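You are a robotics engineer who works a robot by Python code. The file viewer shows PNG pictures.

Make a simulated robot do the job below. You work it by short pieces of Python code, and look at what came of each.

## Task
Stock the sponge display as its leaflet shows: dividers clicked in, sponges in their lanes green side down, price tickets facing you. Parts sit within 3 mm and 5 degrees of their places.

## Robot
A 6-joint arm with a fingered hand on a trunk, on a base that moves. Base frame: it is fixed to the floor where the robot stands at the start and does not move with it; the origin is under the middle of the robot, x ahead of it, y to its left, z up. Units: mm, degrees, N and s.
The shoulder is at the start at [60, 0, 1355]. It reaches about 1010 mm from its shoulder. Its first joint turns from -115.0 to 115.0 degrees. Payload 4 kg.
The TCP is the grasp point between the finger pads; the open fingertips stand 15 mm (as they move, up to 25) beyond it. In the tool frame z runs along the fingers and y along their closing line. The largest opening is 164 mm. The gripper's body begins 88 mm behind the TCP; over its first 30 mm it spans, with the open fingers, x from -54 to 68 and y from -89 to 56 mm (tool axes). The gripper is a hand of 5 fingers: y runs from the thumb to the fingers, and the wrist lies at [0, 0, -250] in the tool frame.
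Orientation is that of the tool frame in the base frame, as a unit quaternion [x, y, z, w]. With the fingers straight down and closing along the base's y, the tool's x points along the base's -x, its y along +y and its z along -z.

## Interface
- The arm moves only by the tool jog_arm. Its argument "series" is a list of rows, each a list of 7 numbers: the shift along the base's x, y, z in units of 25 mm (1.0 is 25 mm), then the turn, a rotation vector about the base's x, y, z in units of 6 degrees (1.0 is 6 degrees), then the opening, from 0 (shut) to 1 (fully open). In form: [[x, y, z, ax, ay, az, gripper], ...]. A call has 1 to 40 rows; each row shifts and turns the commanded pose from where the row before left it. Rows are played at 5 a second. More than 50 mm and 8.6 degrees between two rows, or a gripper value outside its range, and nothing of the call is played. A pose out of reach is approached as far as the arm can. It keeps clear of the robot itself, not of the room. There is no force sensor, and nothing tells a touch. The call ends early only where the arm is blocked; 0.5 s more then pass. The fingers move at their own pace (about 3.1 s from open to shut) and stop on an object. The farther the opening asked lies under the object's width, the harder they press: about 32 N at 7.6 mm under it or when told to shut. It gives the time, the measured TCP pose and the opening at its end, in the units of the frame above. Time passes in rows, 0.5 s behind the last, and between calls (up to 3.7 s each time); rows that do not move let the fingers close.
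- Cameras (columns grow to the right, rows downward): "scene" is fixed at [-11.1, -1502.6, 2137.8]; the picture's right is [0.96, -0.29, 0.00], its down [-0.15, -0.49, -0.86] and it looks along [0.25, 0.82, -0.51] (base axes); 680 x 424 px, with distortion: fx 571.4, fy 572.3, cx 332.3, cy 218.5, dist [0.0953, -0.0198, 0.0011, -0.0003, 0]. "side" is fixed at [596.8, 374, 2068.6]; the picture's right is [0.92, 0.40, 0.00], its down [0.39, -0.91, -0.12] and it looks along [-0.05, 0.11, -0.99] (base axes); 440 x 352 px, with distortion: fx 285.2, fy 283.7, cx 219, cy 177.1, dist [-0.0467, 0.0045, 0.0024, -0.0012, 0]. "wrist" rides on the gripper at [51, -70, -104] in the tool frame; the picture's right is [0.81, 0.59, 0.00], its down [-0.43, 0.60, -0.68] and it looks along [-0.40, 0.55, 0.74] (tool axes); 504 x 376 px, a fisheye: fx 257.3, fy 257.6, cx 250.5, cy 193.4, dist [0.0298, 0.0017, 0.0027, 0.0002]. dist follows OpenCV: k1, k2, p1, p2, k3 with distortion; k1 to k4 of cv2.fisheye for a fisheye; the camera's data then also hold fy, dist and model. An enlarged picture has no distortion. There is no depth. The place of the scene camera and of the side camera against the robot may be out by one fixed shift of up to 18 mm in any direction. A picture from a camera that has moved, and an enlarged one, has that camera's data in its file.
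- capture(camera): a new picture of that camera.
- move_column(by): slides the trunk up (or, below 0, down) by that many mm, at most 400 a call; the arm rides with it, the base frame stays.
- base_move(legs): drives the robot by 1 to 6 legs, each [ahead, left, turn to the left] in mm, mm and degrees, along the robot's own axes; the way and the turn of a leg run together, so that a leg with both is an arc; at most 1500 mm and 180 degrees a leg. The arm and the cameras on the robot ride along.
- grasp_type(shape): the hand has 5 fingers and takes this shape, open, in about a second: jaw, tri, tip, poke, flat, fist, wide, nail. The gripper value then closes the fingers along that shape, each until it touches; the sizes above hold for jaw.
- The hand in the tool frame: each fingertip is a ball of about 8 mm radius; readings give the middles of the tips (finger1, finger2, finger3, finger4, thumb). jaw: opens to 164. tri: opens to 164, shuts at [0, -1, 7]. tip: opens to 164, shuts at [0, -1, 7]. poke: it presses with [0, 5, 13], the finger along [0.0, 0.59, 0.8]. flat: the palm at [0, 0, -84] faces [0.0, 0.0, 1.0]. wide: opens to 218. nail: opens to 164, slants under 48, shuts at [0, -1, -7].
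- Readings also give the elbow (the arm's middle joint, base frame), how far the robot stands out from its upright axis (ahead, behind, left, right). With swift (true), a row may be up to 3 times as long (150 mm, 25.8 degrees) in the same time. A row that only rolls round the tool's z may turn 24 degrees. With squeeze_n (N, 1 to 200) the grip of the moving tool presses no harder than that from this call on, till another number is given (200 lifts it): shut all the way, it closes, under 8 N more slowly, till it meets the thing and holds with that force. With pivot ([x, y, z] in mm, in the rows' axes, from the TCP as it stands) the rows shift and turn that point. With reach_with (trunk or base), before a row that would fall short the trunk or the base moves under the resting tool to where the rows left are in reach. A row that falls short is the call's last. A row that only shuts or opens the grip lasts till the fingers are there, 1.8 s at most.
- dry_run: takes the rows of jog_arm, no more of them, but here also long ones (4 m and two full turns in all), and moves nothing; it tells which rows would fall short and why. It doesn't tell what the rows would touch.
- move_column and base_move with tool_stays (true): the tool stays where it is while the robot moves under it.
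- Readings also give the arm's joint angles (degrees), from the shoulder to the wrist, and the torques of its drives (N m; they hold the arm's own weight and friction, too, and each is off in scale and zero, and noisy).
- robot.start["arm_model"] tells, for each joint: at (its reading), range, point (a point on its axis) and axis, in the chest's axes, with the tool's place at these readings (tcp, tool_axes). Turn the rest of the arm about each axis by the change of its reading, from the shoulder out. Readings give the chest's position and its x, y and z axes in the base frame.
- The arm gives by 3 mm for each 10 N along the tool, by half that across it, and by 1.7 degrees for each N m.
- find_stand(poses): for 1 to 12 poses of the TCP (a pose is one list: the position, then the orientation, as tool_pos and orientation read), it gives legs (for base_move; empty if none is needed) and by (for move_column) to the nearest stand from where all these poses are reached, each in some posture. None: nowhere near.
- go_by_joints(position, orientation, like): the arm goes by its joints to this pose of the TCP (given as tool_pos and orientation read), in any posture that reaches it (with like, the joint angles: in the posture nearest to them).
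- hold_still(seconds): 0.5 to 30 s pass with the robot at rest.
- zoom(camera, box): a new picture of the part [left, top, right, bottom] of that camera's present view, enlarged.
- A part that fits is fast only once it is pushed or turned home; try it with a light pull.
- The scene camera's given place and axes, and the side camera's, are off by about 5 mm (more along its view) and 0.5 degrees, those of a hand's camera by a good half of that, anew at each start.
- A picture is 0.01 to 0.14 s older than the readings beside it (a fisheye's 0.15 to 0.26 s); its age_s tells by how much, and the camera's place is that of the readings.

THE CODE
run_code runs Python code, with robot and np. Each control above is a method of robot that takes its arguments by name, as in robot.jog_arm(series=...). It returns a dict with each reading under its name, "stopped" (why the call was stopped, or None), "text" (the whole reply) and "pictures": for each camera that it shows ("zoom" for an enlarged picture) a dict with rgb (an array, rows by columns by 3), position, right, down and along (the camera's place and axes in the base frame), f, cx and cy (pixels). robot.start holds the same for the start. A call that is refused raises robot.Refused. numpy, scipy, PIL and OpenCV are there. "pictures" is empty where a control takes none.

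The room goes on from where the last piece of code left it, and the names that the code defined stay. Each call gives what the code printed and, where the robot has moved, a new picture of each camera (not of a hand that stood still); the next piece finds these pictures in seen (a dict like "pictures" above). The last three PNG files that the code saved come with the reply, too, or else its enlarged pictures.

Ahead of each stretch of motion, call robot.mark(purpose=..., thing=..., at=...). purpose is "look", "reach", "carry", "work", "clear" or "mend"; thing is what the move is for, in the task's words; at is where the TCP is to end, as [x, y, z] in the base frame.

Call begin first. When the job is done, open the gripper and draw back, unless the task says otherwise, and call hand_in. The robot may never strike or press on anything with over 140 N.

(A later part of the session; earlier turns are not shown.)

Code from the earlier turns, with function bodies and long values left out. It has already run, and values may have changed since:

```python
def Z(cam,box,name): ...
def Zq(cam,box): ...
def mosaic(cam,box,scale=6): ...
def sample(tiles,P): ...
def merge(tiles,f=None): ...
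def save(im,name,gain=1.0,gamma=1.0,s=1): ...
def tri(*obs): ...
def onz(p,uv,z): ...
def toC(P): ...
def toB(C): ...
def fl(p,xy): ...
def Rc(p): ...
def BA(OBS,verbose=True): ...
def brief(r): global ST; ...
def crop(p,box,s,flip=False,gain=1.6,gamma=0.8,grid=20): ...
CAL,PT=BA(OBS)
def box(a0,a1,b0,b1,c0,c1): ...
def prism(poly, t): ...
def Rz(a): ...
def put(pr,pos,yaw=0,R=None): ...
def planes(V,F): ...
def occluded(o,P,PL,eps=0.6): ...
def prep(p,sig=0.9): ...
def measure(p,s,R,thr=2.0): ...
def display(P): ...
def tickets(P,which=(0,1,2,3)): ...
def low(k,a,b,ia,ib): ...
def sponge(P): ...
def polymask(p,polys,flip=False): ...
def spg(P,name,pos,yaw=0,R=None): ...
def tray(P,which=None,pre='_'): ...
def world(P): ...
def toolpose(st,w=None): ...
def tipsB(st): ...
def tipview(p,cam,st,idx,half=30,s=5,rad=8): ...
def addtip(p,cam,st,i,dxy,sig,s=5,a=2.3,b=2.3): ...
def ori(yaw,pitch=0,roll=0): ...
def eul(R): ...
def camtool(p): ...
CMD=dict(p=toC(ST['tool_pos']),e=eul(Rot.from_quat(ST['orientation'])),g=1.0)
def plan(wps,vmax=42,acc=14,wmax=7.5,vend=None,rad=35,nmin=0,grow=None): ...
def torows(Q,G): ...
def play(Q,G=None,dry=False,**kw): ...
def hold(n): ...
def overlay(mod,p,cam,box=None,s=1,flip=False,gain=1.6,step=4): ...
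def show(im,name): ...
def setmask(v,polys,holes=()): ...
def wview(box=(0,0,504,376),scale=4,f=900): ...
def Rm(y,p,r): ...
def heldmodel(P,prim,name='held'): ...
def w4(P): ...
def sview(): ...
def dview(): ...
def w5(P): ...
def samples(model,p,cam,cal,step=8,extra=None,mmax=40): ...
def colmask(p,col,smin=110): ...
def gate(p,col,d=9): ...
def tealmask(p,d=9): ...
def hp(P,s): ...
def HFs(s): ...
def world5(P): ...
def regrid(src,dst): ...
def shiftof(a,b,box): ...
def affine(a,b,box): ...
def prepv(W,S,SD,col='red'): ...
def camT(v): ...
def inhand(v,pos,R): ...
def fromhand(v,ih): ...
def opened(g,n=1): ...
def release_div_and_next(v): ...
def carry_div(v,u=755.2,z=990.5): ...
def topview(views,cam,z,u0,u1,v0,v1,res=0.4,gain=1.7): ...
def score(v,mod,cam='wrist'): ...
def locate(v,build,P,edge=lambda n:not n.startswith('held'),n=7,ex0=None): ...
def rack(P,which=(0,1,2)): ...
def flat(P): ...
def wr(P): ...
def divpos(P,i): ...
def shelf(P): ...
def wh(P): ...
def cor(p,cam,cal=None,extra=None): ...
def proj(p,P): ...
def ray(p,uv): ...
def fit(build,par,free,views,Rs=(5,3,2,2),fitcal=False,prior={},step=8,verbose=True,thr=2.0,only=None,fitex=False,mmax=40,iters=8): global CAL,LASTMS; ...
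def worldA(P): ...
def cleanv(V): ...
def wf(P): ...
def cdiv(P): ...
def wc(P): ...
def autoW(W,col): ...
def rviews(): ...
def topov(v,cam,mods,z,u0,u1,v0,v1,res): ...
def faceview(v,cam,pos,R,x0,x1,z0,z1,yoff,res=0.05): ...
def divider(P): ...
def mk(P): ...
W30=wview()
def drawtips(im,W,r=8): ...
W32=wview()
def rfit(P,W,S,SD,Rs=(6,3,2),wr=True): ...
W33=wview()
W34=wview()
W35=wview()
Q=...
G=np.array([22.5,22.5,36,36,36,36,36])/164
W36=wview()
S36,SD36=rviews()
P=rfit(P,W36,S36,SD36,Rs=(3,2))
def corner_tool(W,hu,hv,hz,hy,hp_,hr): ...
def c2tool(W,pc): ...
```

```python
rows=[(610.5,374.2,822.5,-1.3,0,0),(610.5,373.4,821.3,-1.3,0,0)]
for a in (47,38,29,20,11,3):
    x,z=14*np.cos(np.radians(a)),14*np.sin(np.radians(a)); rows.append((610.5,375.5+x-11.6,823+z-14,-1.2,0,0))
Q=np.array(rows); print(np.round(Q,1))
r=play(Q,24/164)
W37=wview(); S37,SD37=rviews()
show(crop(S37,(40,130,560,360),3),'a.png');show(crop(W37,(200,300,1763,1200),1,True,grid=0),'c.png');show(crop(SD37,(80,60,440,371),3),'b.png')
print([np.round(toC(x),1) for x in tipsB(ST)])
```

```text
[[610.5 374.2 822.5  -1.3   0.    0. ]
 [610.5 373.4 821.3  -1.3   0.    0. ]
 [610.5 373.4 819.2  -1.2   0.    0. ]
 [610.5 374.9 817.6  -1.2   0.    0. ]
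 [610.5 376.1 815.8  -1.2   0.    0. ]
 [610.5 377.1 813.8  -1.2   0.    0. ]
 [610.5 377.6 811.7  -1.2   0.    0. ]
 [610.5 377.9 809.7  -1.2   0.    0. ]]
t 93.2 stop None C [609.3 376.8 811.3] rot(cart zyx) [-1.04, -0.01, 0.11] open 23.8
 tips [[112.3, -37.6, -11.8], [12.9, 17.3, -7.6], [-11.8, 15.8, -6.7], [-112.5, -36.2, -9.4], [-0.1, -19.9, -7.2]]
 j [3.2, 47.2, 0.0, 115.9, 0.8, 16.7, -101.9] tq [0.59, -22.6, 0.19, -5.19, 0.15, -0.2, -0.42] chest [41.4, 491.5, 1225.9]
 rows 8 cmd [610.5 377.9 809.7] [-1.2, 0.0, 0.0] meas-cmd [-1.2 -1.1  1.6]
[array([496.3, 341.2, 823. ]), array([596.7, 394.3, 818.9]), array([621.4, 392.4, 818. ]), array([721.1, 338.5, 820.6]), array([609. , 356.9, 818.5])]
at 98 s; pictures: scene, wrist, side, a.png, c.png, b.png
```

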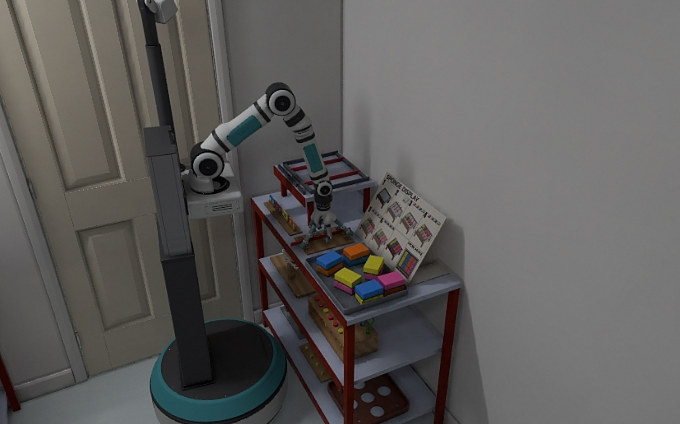

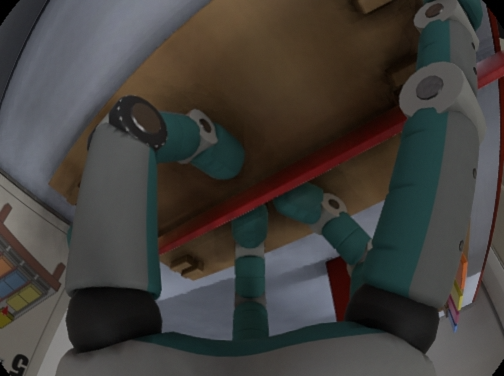

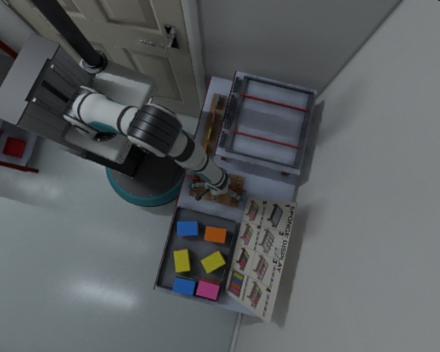

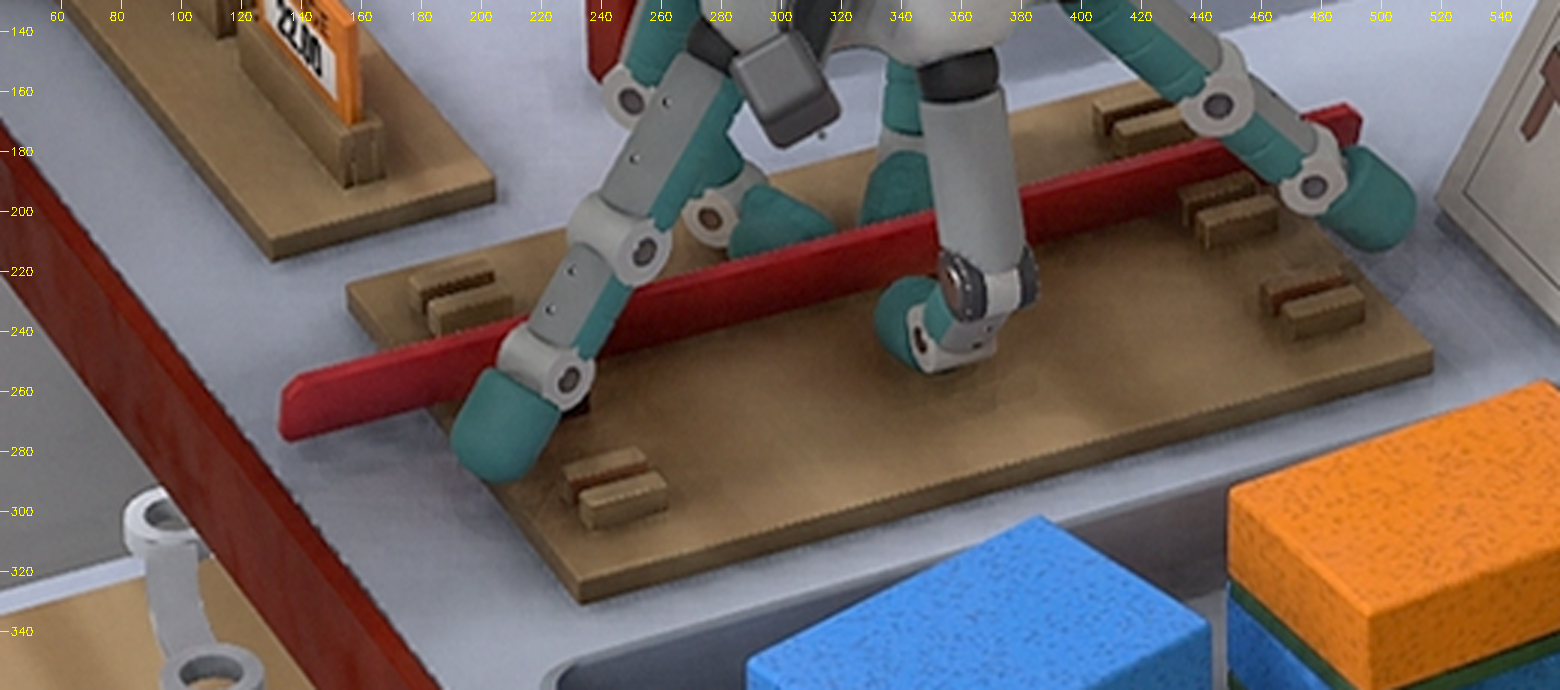

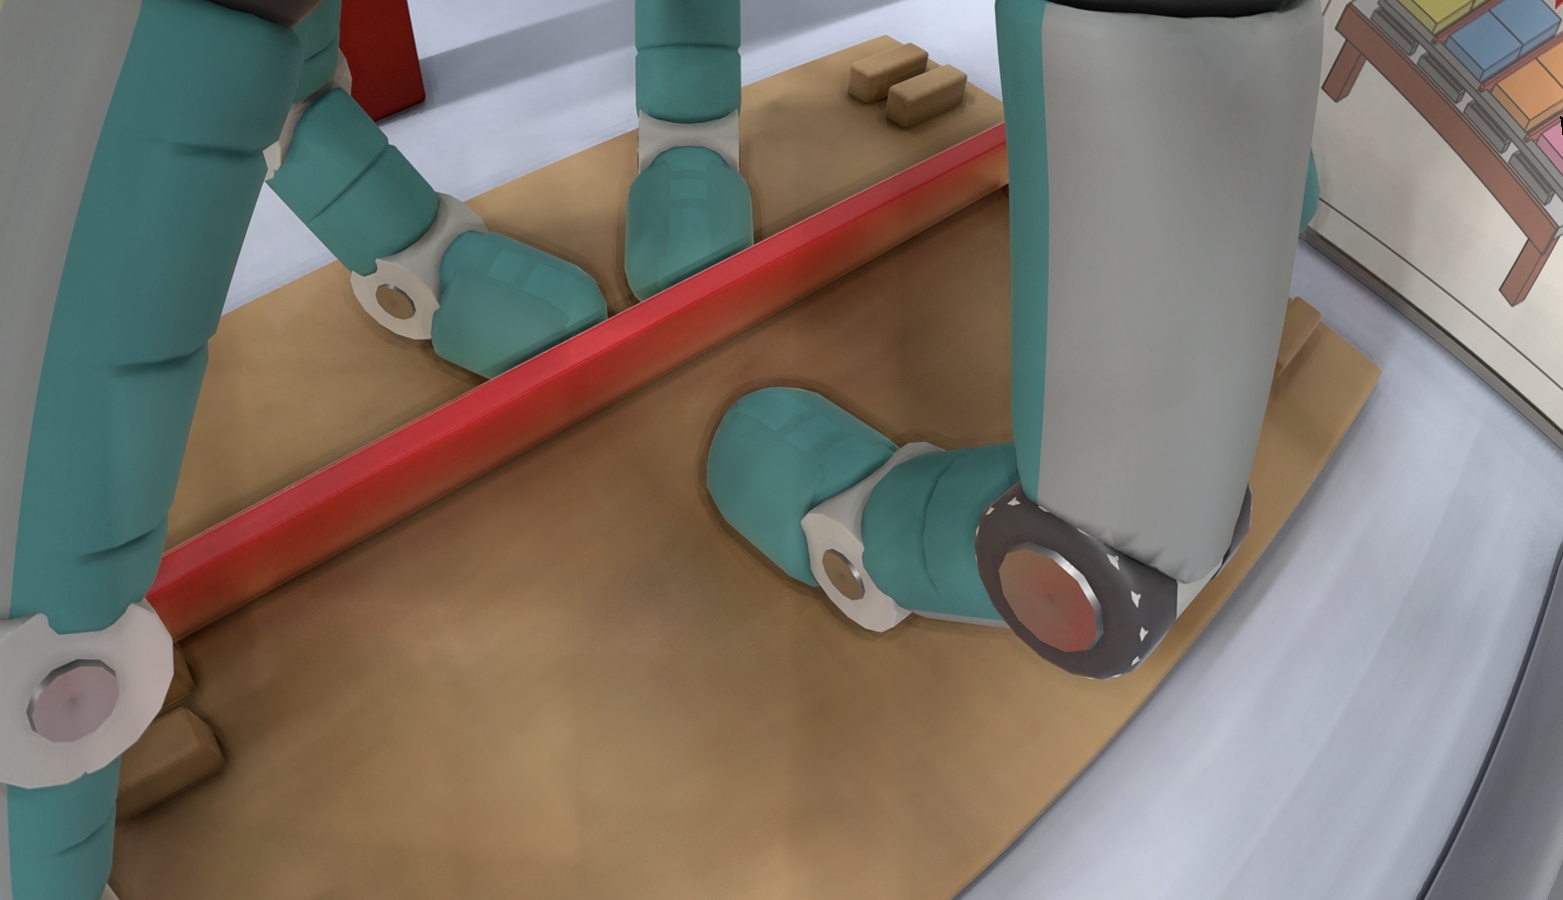

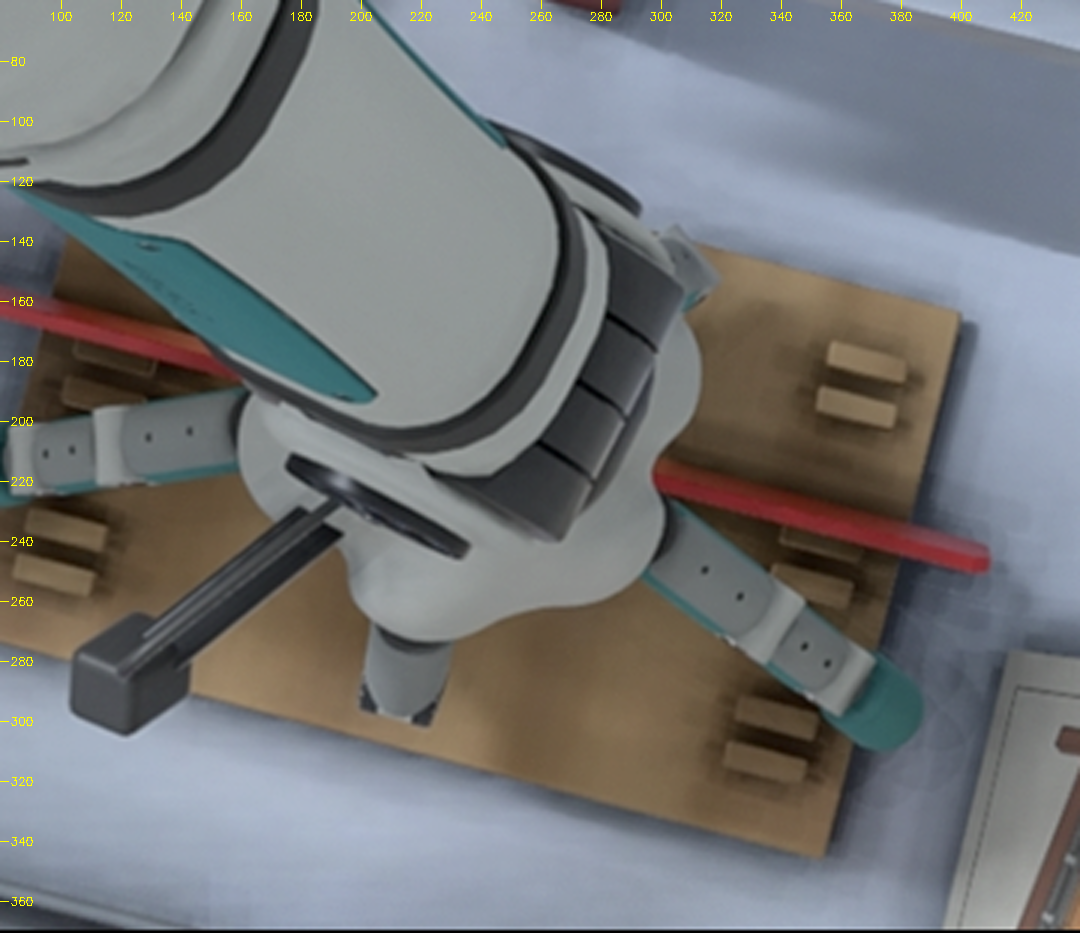

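```python
W37=wview(); S37,SD37=rviews()
P.update(hv_=384.5,hz_=819.6,hr_=8,hy_=-1.3,hp_=0)
P=rfit(P,W37,S37,SD37,Rs=(4,3,2))
show(overlay(mk(P),SD37,'side',(0,60,440,371),3),'b.png')
```

```text
cost 70.4 n [394, 415] med px [0.41, 0.36]
ru=609.22(0.11), rv=372.87(0.10), ryaw=-0.93(0.06), hu_=599.96(0.36), hv_=385.47(0.14), hz_=819.19(0.19), hy_=-0.97(0.07), hp_=-0.11(0.11), hr_=5.81(0.67)
locate [119, 119, 119, 119, 118, 118, 84] [0.8, -0.15, 0.13, -0.06, -0.04, -0.07]
cost 92.8 n [302, 395, 416] med px [0.32, 0.38, 0.36]
ru=609.24(0.11), rv=372.82(0.08), ryaw=-0.93(0.05), hu_=599.78(0.35), hv_=385.45(0.13), hz_=819.29(0.17), hy_=-0.98(0.07), hp_=-0.13(0.10), hr_=6.46(0.32)
ex [array([ 0.63, -0.03,  0.1 , -0.03, -0.01, -0.05])]
tips [[496.3, 341.2, 823.0], [596.7, 394.3, 818.9], [621.4, 392.4, 818.0], [721.1, 338.5, 820.6], [609.0, 356.9, 818.5]]
plate centre from left face of pair 1: 3.45, yaw diff -0.04
at 106 s; pictures: a.png, c.png, b.png
```

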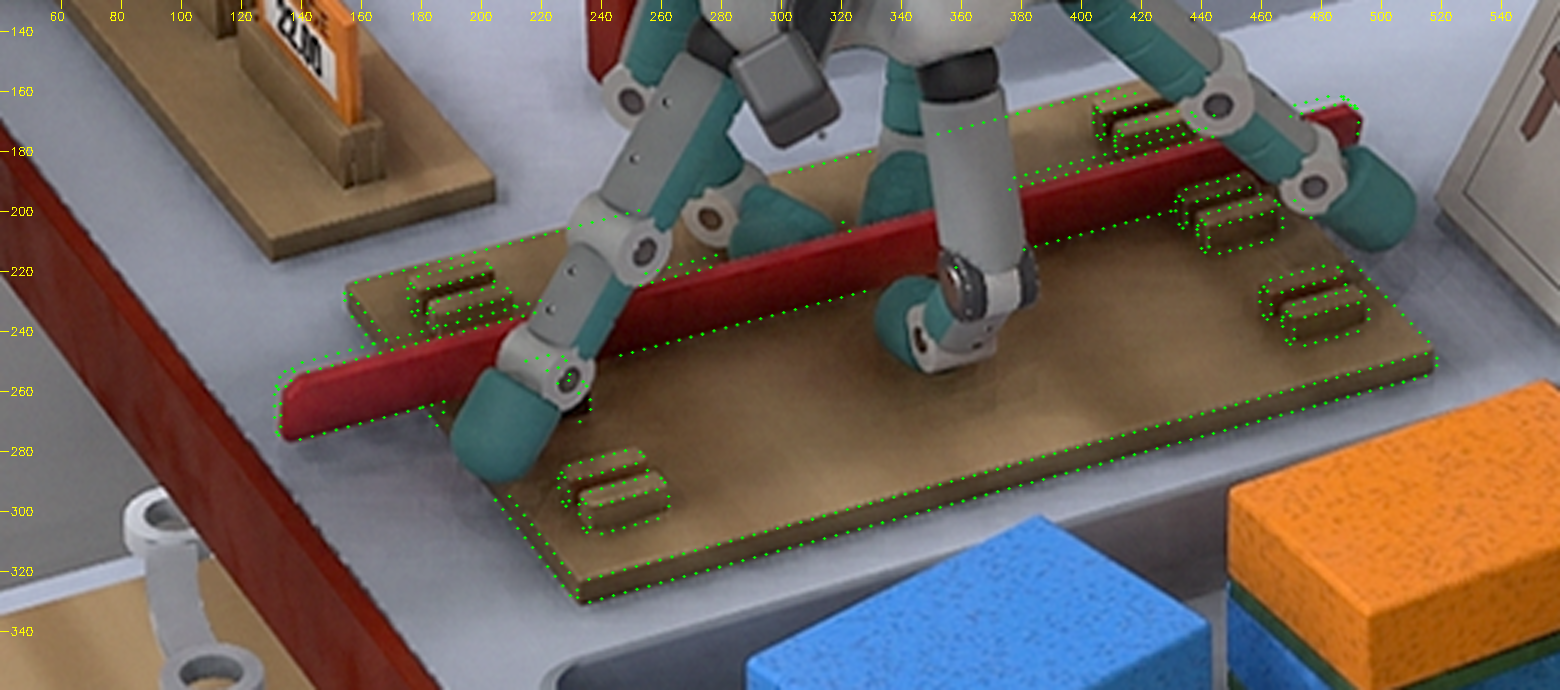

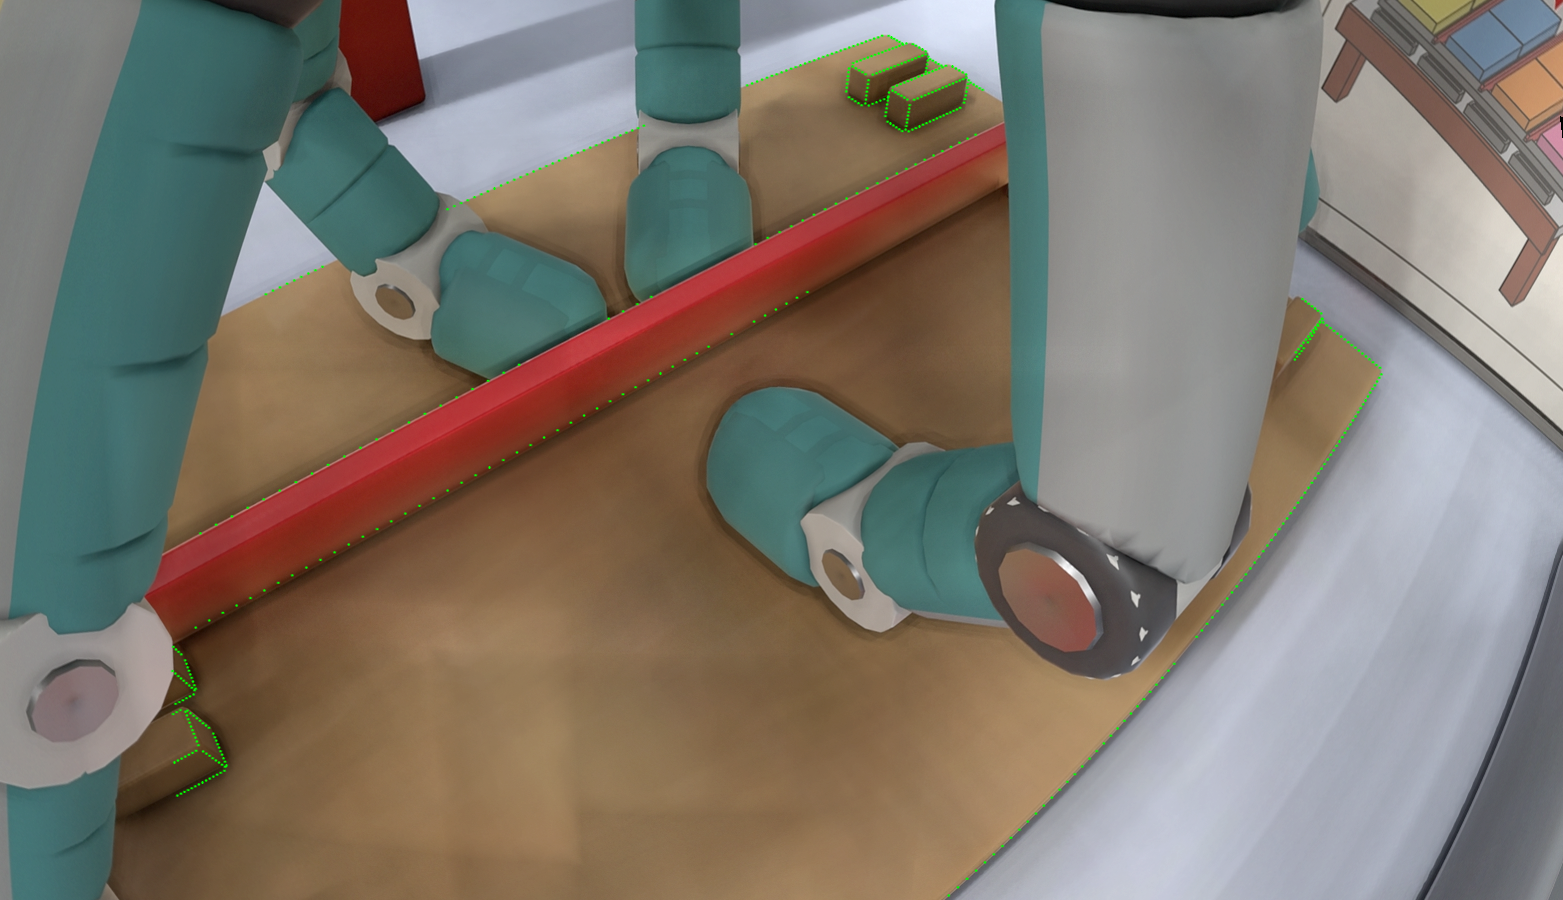

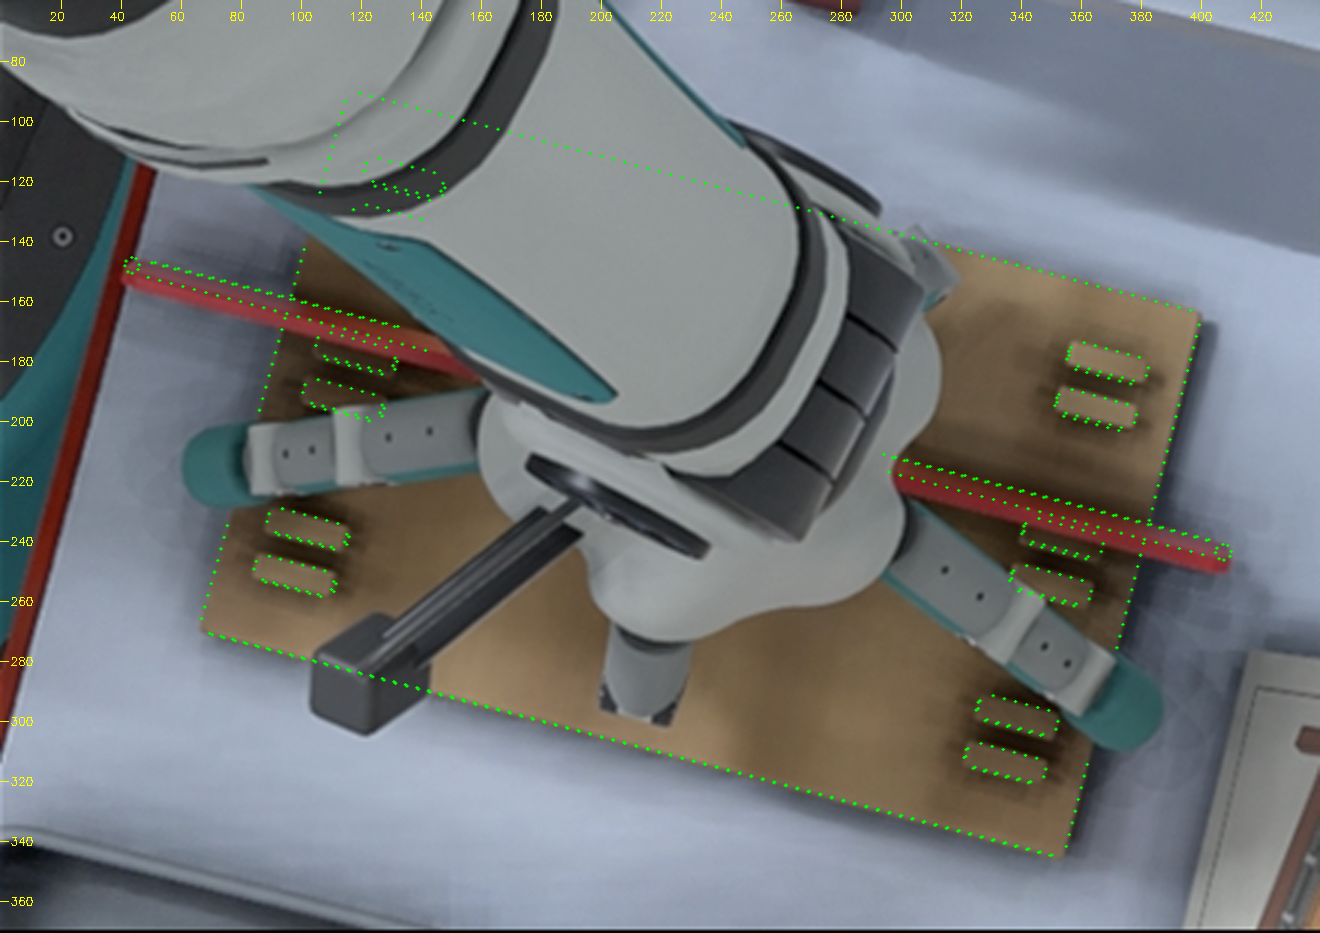

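```python
P.update(hv_=383.9,hz_=819.6,hr_=19,hy_=-1.0,hp_=0)
V=prepv(W37,S37,SD37,'red'); autoW(W37,'red')
for p in (S37,SD37): p['edge']=lambda n:True
P=fit(mk,P,HFs('_'),V,Rs=(3,2,2),fitex=True)
show(overlay(mk(P),S37,'scene',(40,130,560,360),3),'a.png');show(overlay(mk(P),W37,'wrist',(200,300,1763,1200),1,True),'c.png');show(overlay(mk(P),SD37,'side',(0,60,440,371),3),'b.png')
d=Rz(-P['ryaw'])@[P['hu_']-P['ru'],P['hv_']-P['rv'],0]; print(d[1]-9.03)
```

```text
cost 97.7 n [370, 460, 427] med px [0.48, 0.35, 0.35]
hu_=599.88(0.27), hv_=383.61(0.10), hz_=819.13(0.13), hy_=-1.00(0.06), hp_=-0.19(0.08), hr_=17.66(0.27)
ex [array([ 0.63, -0.07,  0.1 , -0.03, -0.01, -0.05])]
1.6092162187243826
at 106 s; pictures: a.png, c.png, b.png
```

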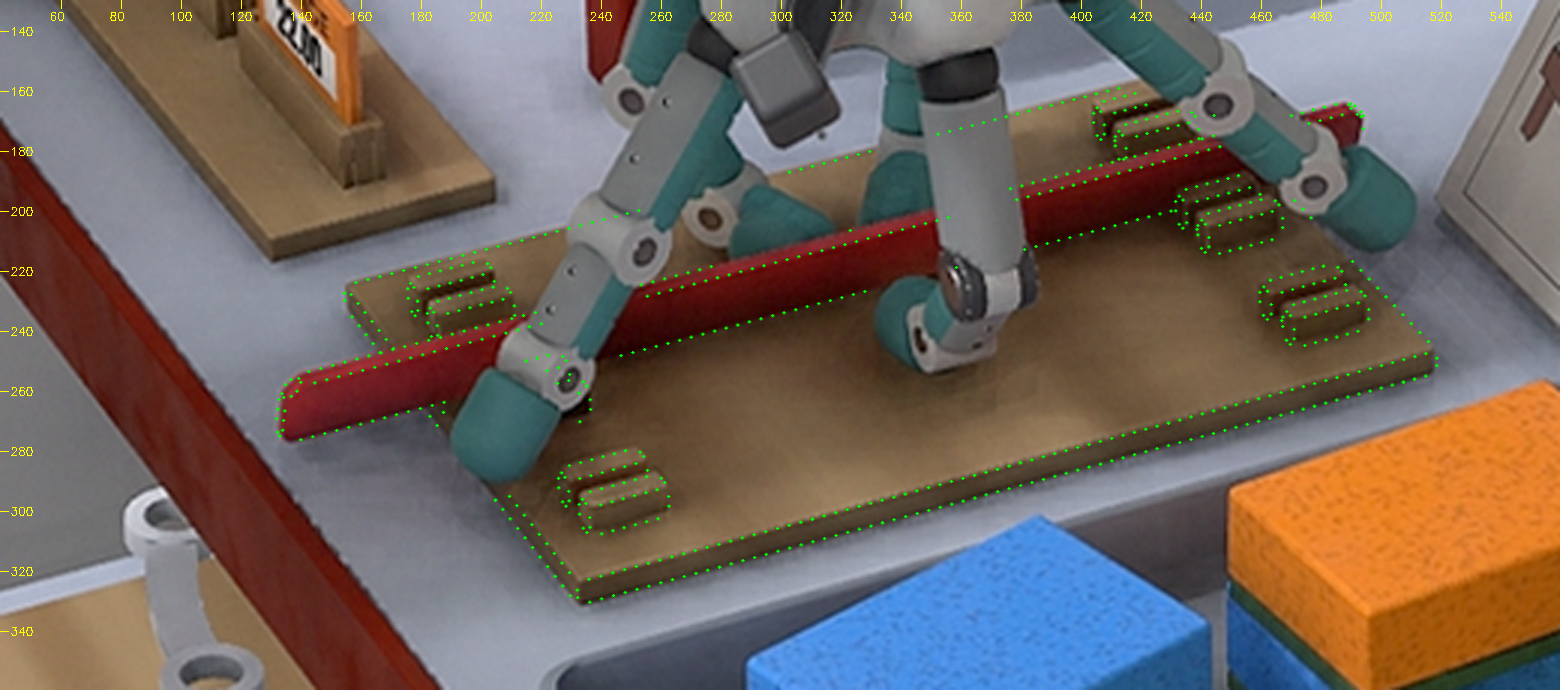

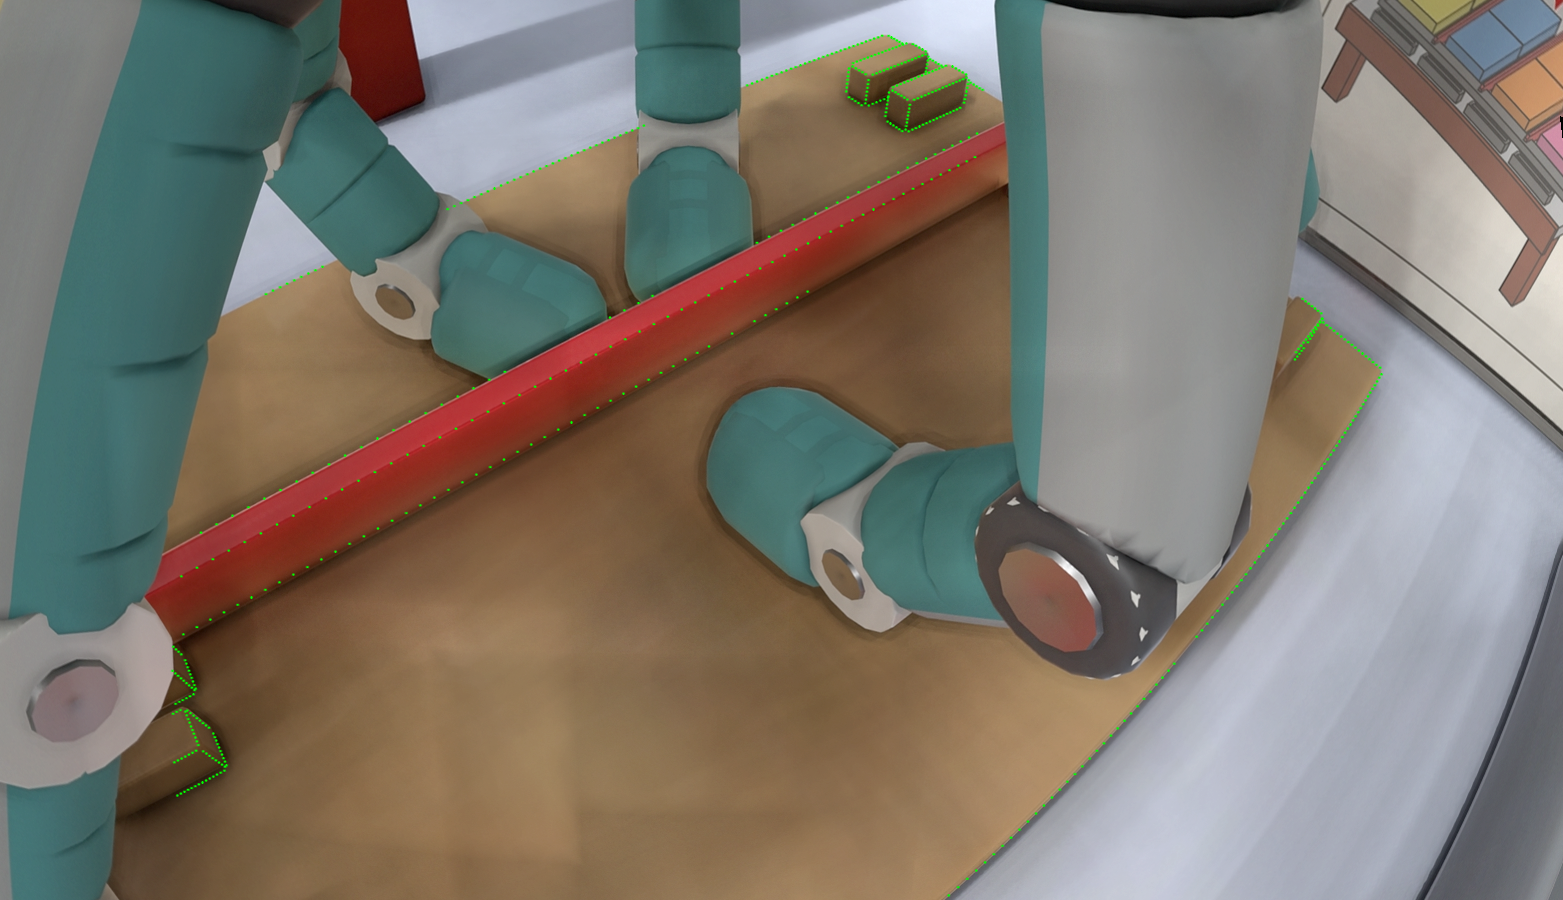

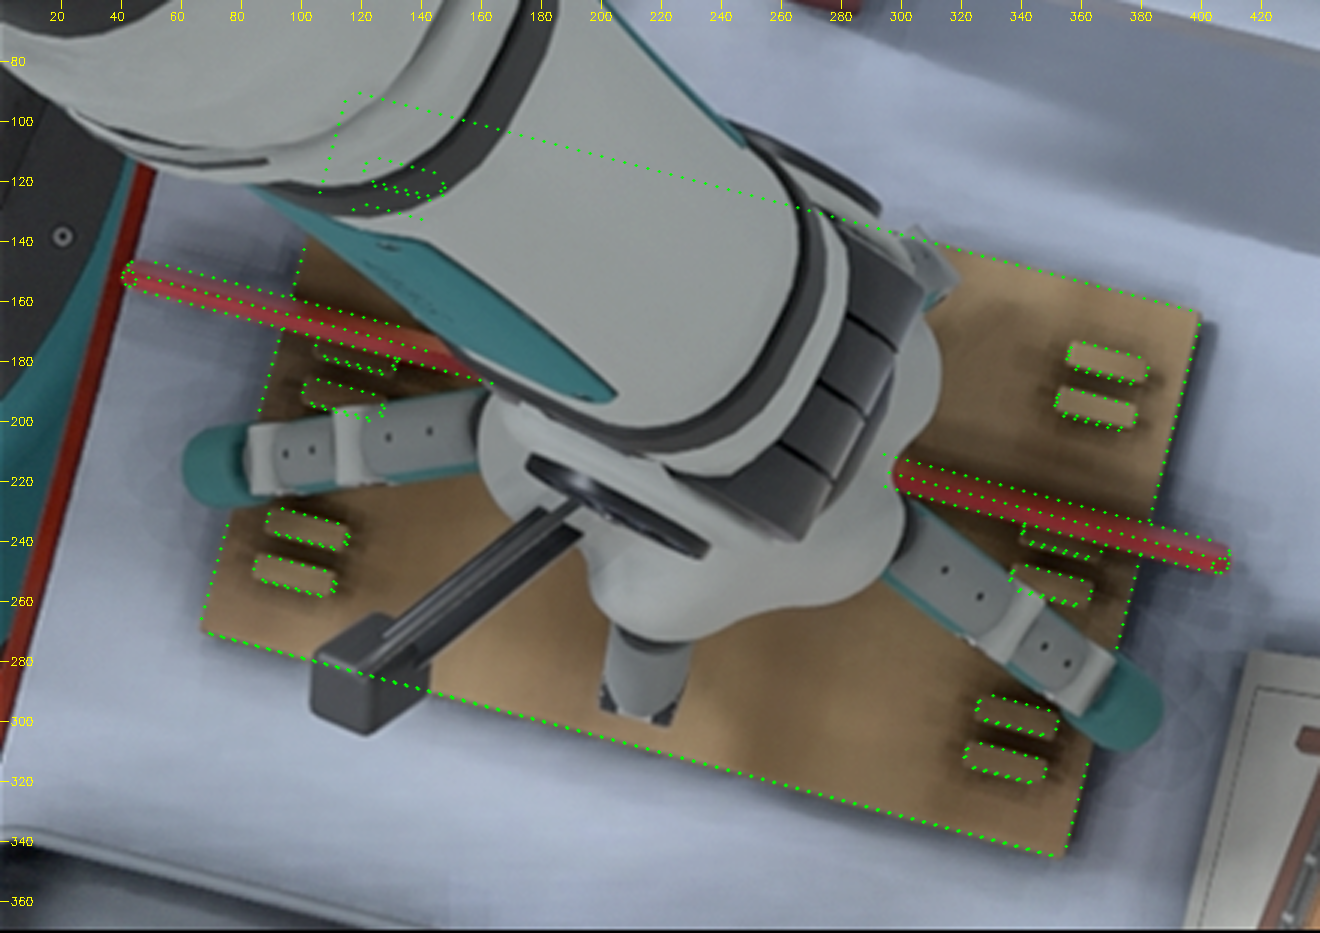

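```python
Q=np.array([(610.5,377.0,809.4,-1.0,0,0),(610.5,376.1,809.3,-0.9,0,0),(610.5,375.3,809.3,-0.9,0,0)],float)
r=play(Q)
W38=wview(); S38,SD38=rviews()
def rfit2(P,W,S,SD,starts):
    V=prepv(W,S,SD,'red'); autoW(W,'red')
    for p in (S,SD): p['edge']=lambda n:True
    res=[]
    for s in starts:
        Q=dict(P); Q.update(s); Q=fit(mk,Q,['ru','rv','ryaw']+HFs('_'),V[1:],Rs=(3,2,2),verbose=False)
        m={'held':mk(Q)['held']}; res.append((score(S,m,'scene')+score(SD,m,'side'),Q))
        print(round(res[-1][0]),[round(Q[k],2) for k in ['ru','rv','ryaw']+HFs('_')])
    P=max(res,key=lambda a:a[0])[1]
    show(overlay(mk(P),S,'scene',(40,130,560,360),3),'a.png');show(overlay(mk(P),W,'wrist',(200,300,1763,1200),1,True),'c.png');show(overlay(mk(P),SD,'side',(0,60,440,371),3),'b.png')
    d=Rz(-P['ryaw'])@[P['hu_']-P['ru'],P['hv_']-P['rv'],0]; print('from face',d[1]-9.03)
    return P
P=rfit2(P,W38,S38,SD38,[dict(hr_=0,hv_=384.2,hz_=819.5),dict(hr_=8,hv_=383.8),dict(hr_=17,hv_=383.5)])
```

```text
t 111.3 stop None C [610.  373.2 808.5] rot(cart zyx) [-1.04, -0.12, 0.11] open 24.4
 tips [[112.3, -37.6, -11.8], [11.2, 16.2, -8.2], [-11.8, 15.8, -6.7], [-112.5, -36.2, -9.4], [-0.1, -19.9, -7.2]]
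 j [3.5, 47.4, 0.0, 115.7, 0.8, 16.6, -102.1] tq [0.34, -22.09, 0.1, -5.13, 0.02, -0.12, -0.35] chest [41.5, 491.5, 1226.0]
 rows 3 cmd [610.5 375.3 809.3] [-0.9, 0.0, 0.0] meas-cmd [-0.5 -2.1 -0.8]
215 [np.float64(609.32), np.float64(372.29), np.float64(-0.99), np.float64(599.12), np.float64(383.21), np.float64(819.67), np.float64(-1.09), np.float64(-0.22), np.float64(3.23)]
217 [np.float64(609.3), np.float64(372.29), np.float64(-0.99), np.float64(599.3), np.float64(383.81), np.float64(819.42), np.float64(-1.02), np.float64(-0.22), np.float64(5.8)]
217 [np.float64(609.32), np.float64(372.29), np.float64(-0.99), np.float64(599.29), np.float64(383.82), np.float64(819.42), np.float64(-1.02), np.float64(-0.22), np.float64(5.82)]
from face 2.322531422193059
at 111 s; pictures: scene, wrist, side, a.png, c.png, b.png
```

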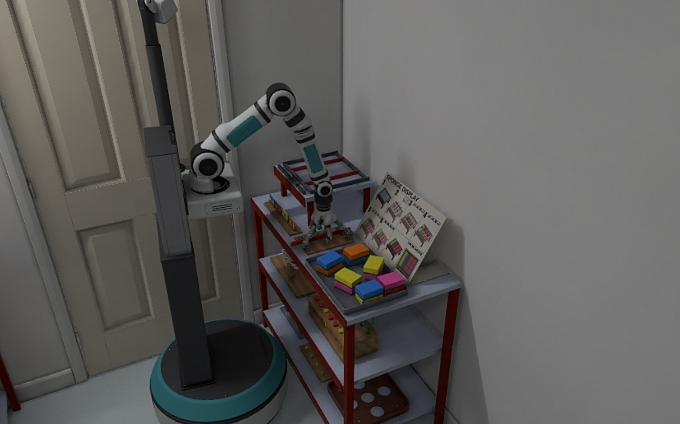

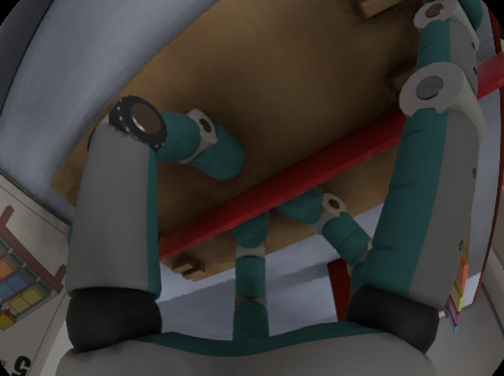

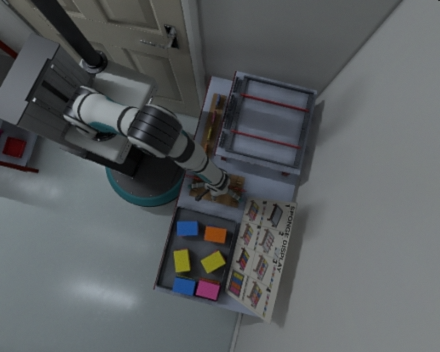

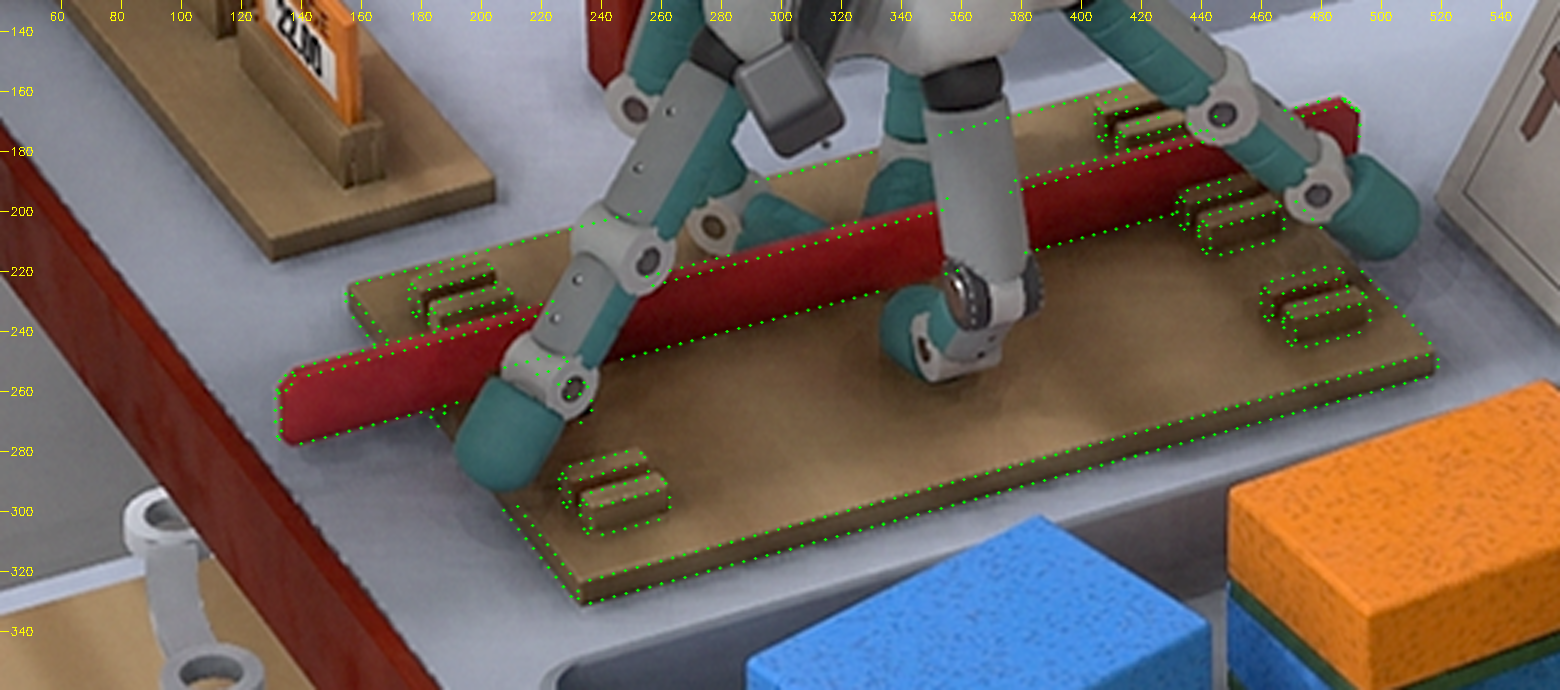

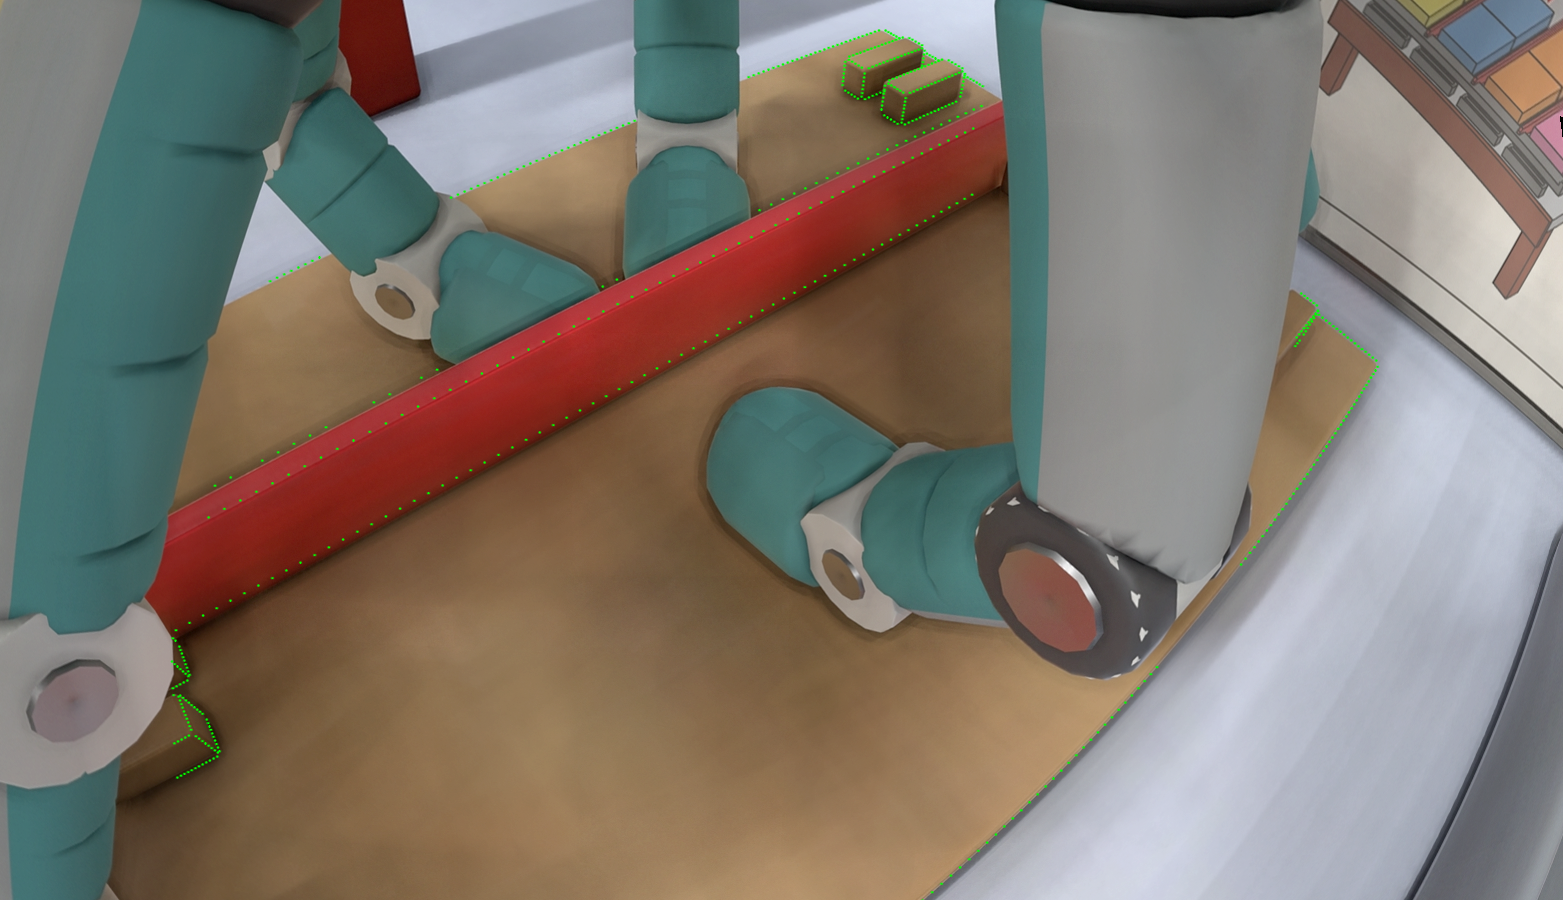

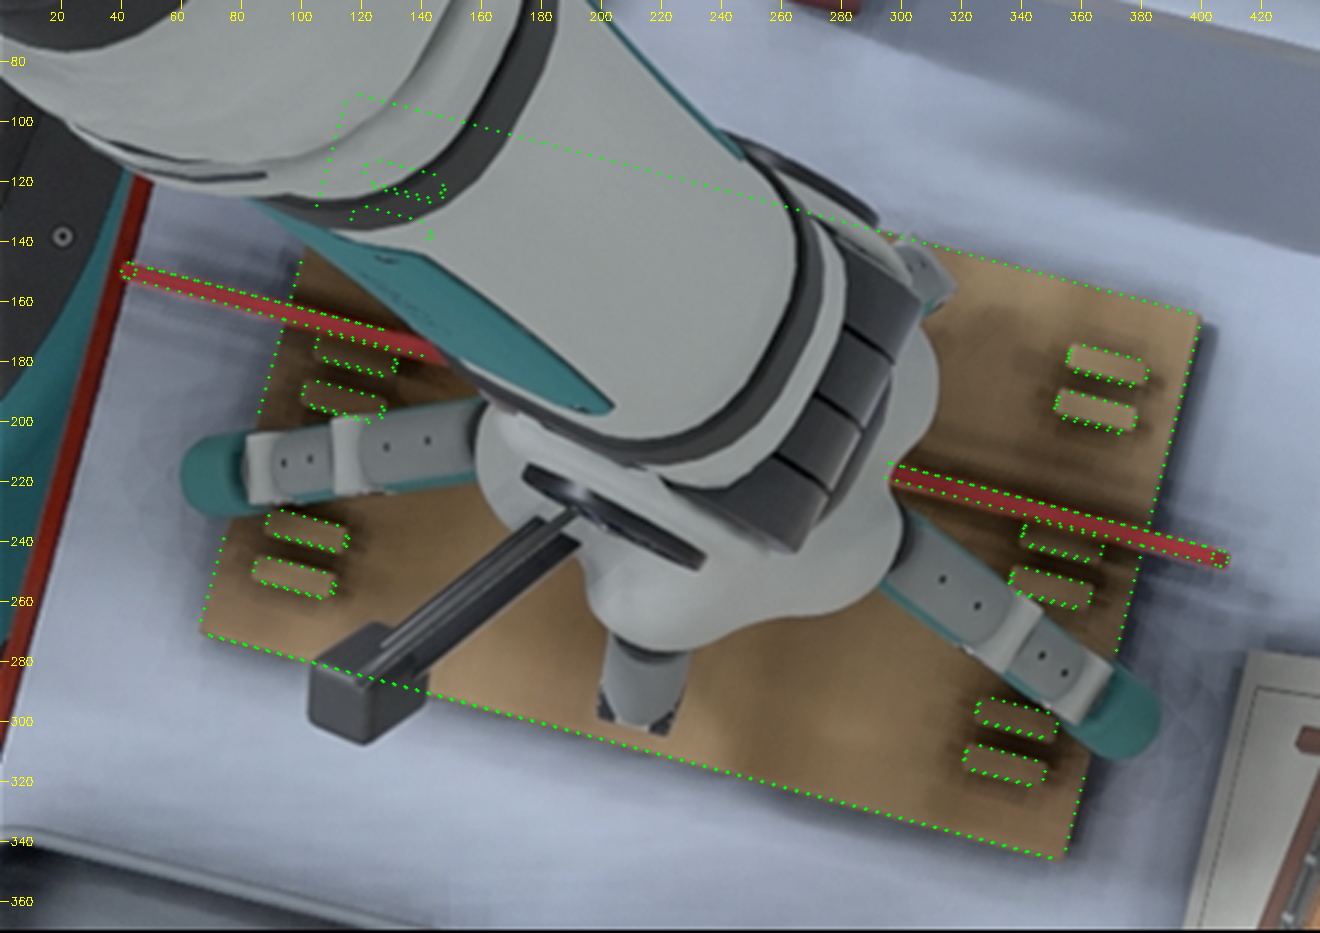

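```python
robot.mark(purpose='mend',thing='dropped divider',at=toB([600.5,385,850]).tolist())
Q=np.array([(610.5,376.3,809.4,-0.9,0,0),(610.5,378.3,809.6,-0.9,0,0),(610.5,381,810.5,-0.9,0,0),(610.5,383.5,814,-0.9,0,0),(609,384.5,824,-0.9,0,0),(605,384.8,838,-0.9,0,0),(601.5,385,848,-0.9,0,0),(600.5,385,851,-0.9,0,0)],float)
G=np.array([24,24,24,34,45,60,80,100])/164
r=play(Q,G)
r=robot.grasp_type(shape='tri'); brief(r); CMD['g']=1
W39=wview(); S39,SD39=rviews()
P=rfit2(P,W39,S39,SD39,[dict(hr_=0,hv_=384.2,hz_=819.5),dict(hr_=0,hv_=383),dict(hr_=8,hv_=383.8)])
```

```text
t 113.4 stop None C [600.7 383.9 850.8] rot(cart zyx) [-1.04, -0.12, 0.11] open 47.1
 tips [[112.3, -37.6, -11.8], [21.7, 31.6, 0.3], [-23.3, 31.2, 0.2], [-112.5, -36.2, -9.4], [-0.2, -39.1, 1.3]]
 j [2.5, 40.2, 0.0, 120.4, 0.7, 19.2, -101.0] tq [0.45, -20.99, 0.2, -5.97, 0.09, 0.01, -0.39] chest [41.3, 491.5, 1226.0]
 rows 8 cmd [600.5 385.  851. ] [-0.9, 0.0, 0.0] meas-cmd [ 0.2 -1.1 -0.2]
t 114.3 stop None C [600.6 383.9 850.7] rot(cart zyx) [-1.04, -0.01, 0.11] open 156.7
 tips [[112.3, -37.6, -11.8], [52.5, 72.3, 7.4], [-52.0, 72.4, 7.5], [-112.5, -36.2, -9.4], [0.7, -89.1, 7.4]]
 j [2.5, 40.2, 0.0, 120.4, 0.7, 19.2, -101.0] tq [-0.04, -21.31, 0.05, -5.74, 0.05, -0.09, -0.35] chest [41.3, 491.5, 1226.0]
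236 [np.float64(609.33), np.float64(372.32), np.float64(-0.95), np.float64(598.9), np.float64(383.65), np.float64(819.54), np.float64(-1.05), np.float64(-0.21), np.float64(0.34)]
236 [np.float64(609.34), np.float64(372.33), np.float64(-0.95), np.float64(598.91), np.float64(383.65), np.float64(819.54), np.float64(-1.05), np.float64(-0.21), np.float64(0.32)]
226 [np.float64(609.33), np.float64(372.33), np.float64(-0.95), np.float64(599.21), np.float64(384.31), np.float64(819.17), np.float64(-1.08), np.float64(-0.24), np.float64(3.28)]
from face 2.113621343388866
at 114 s; pictures: scene, wrist, side, a.png, c.png, b.png
```

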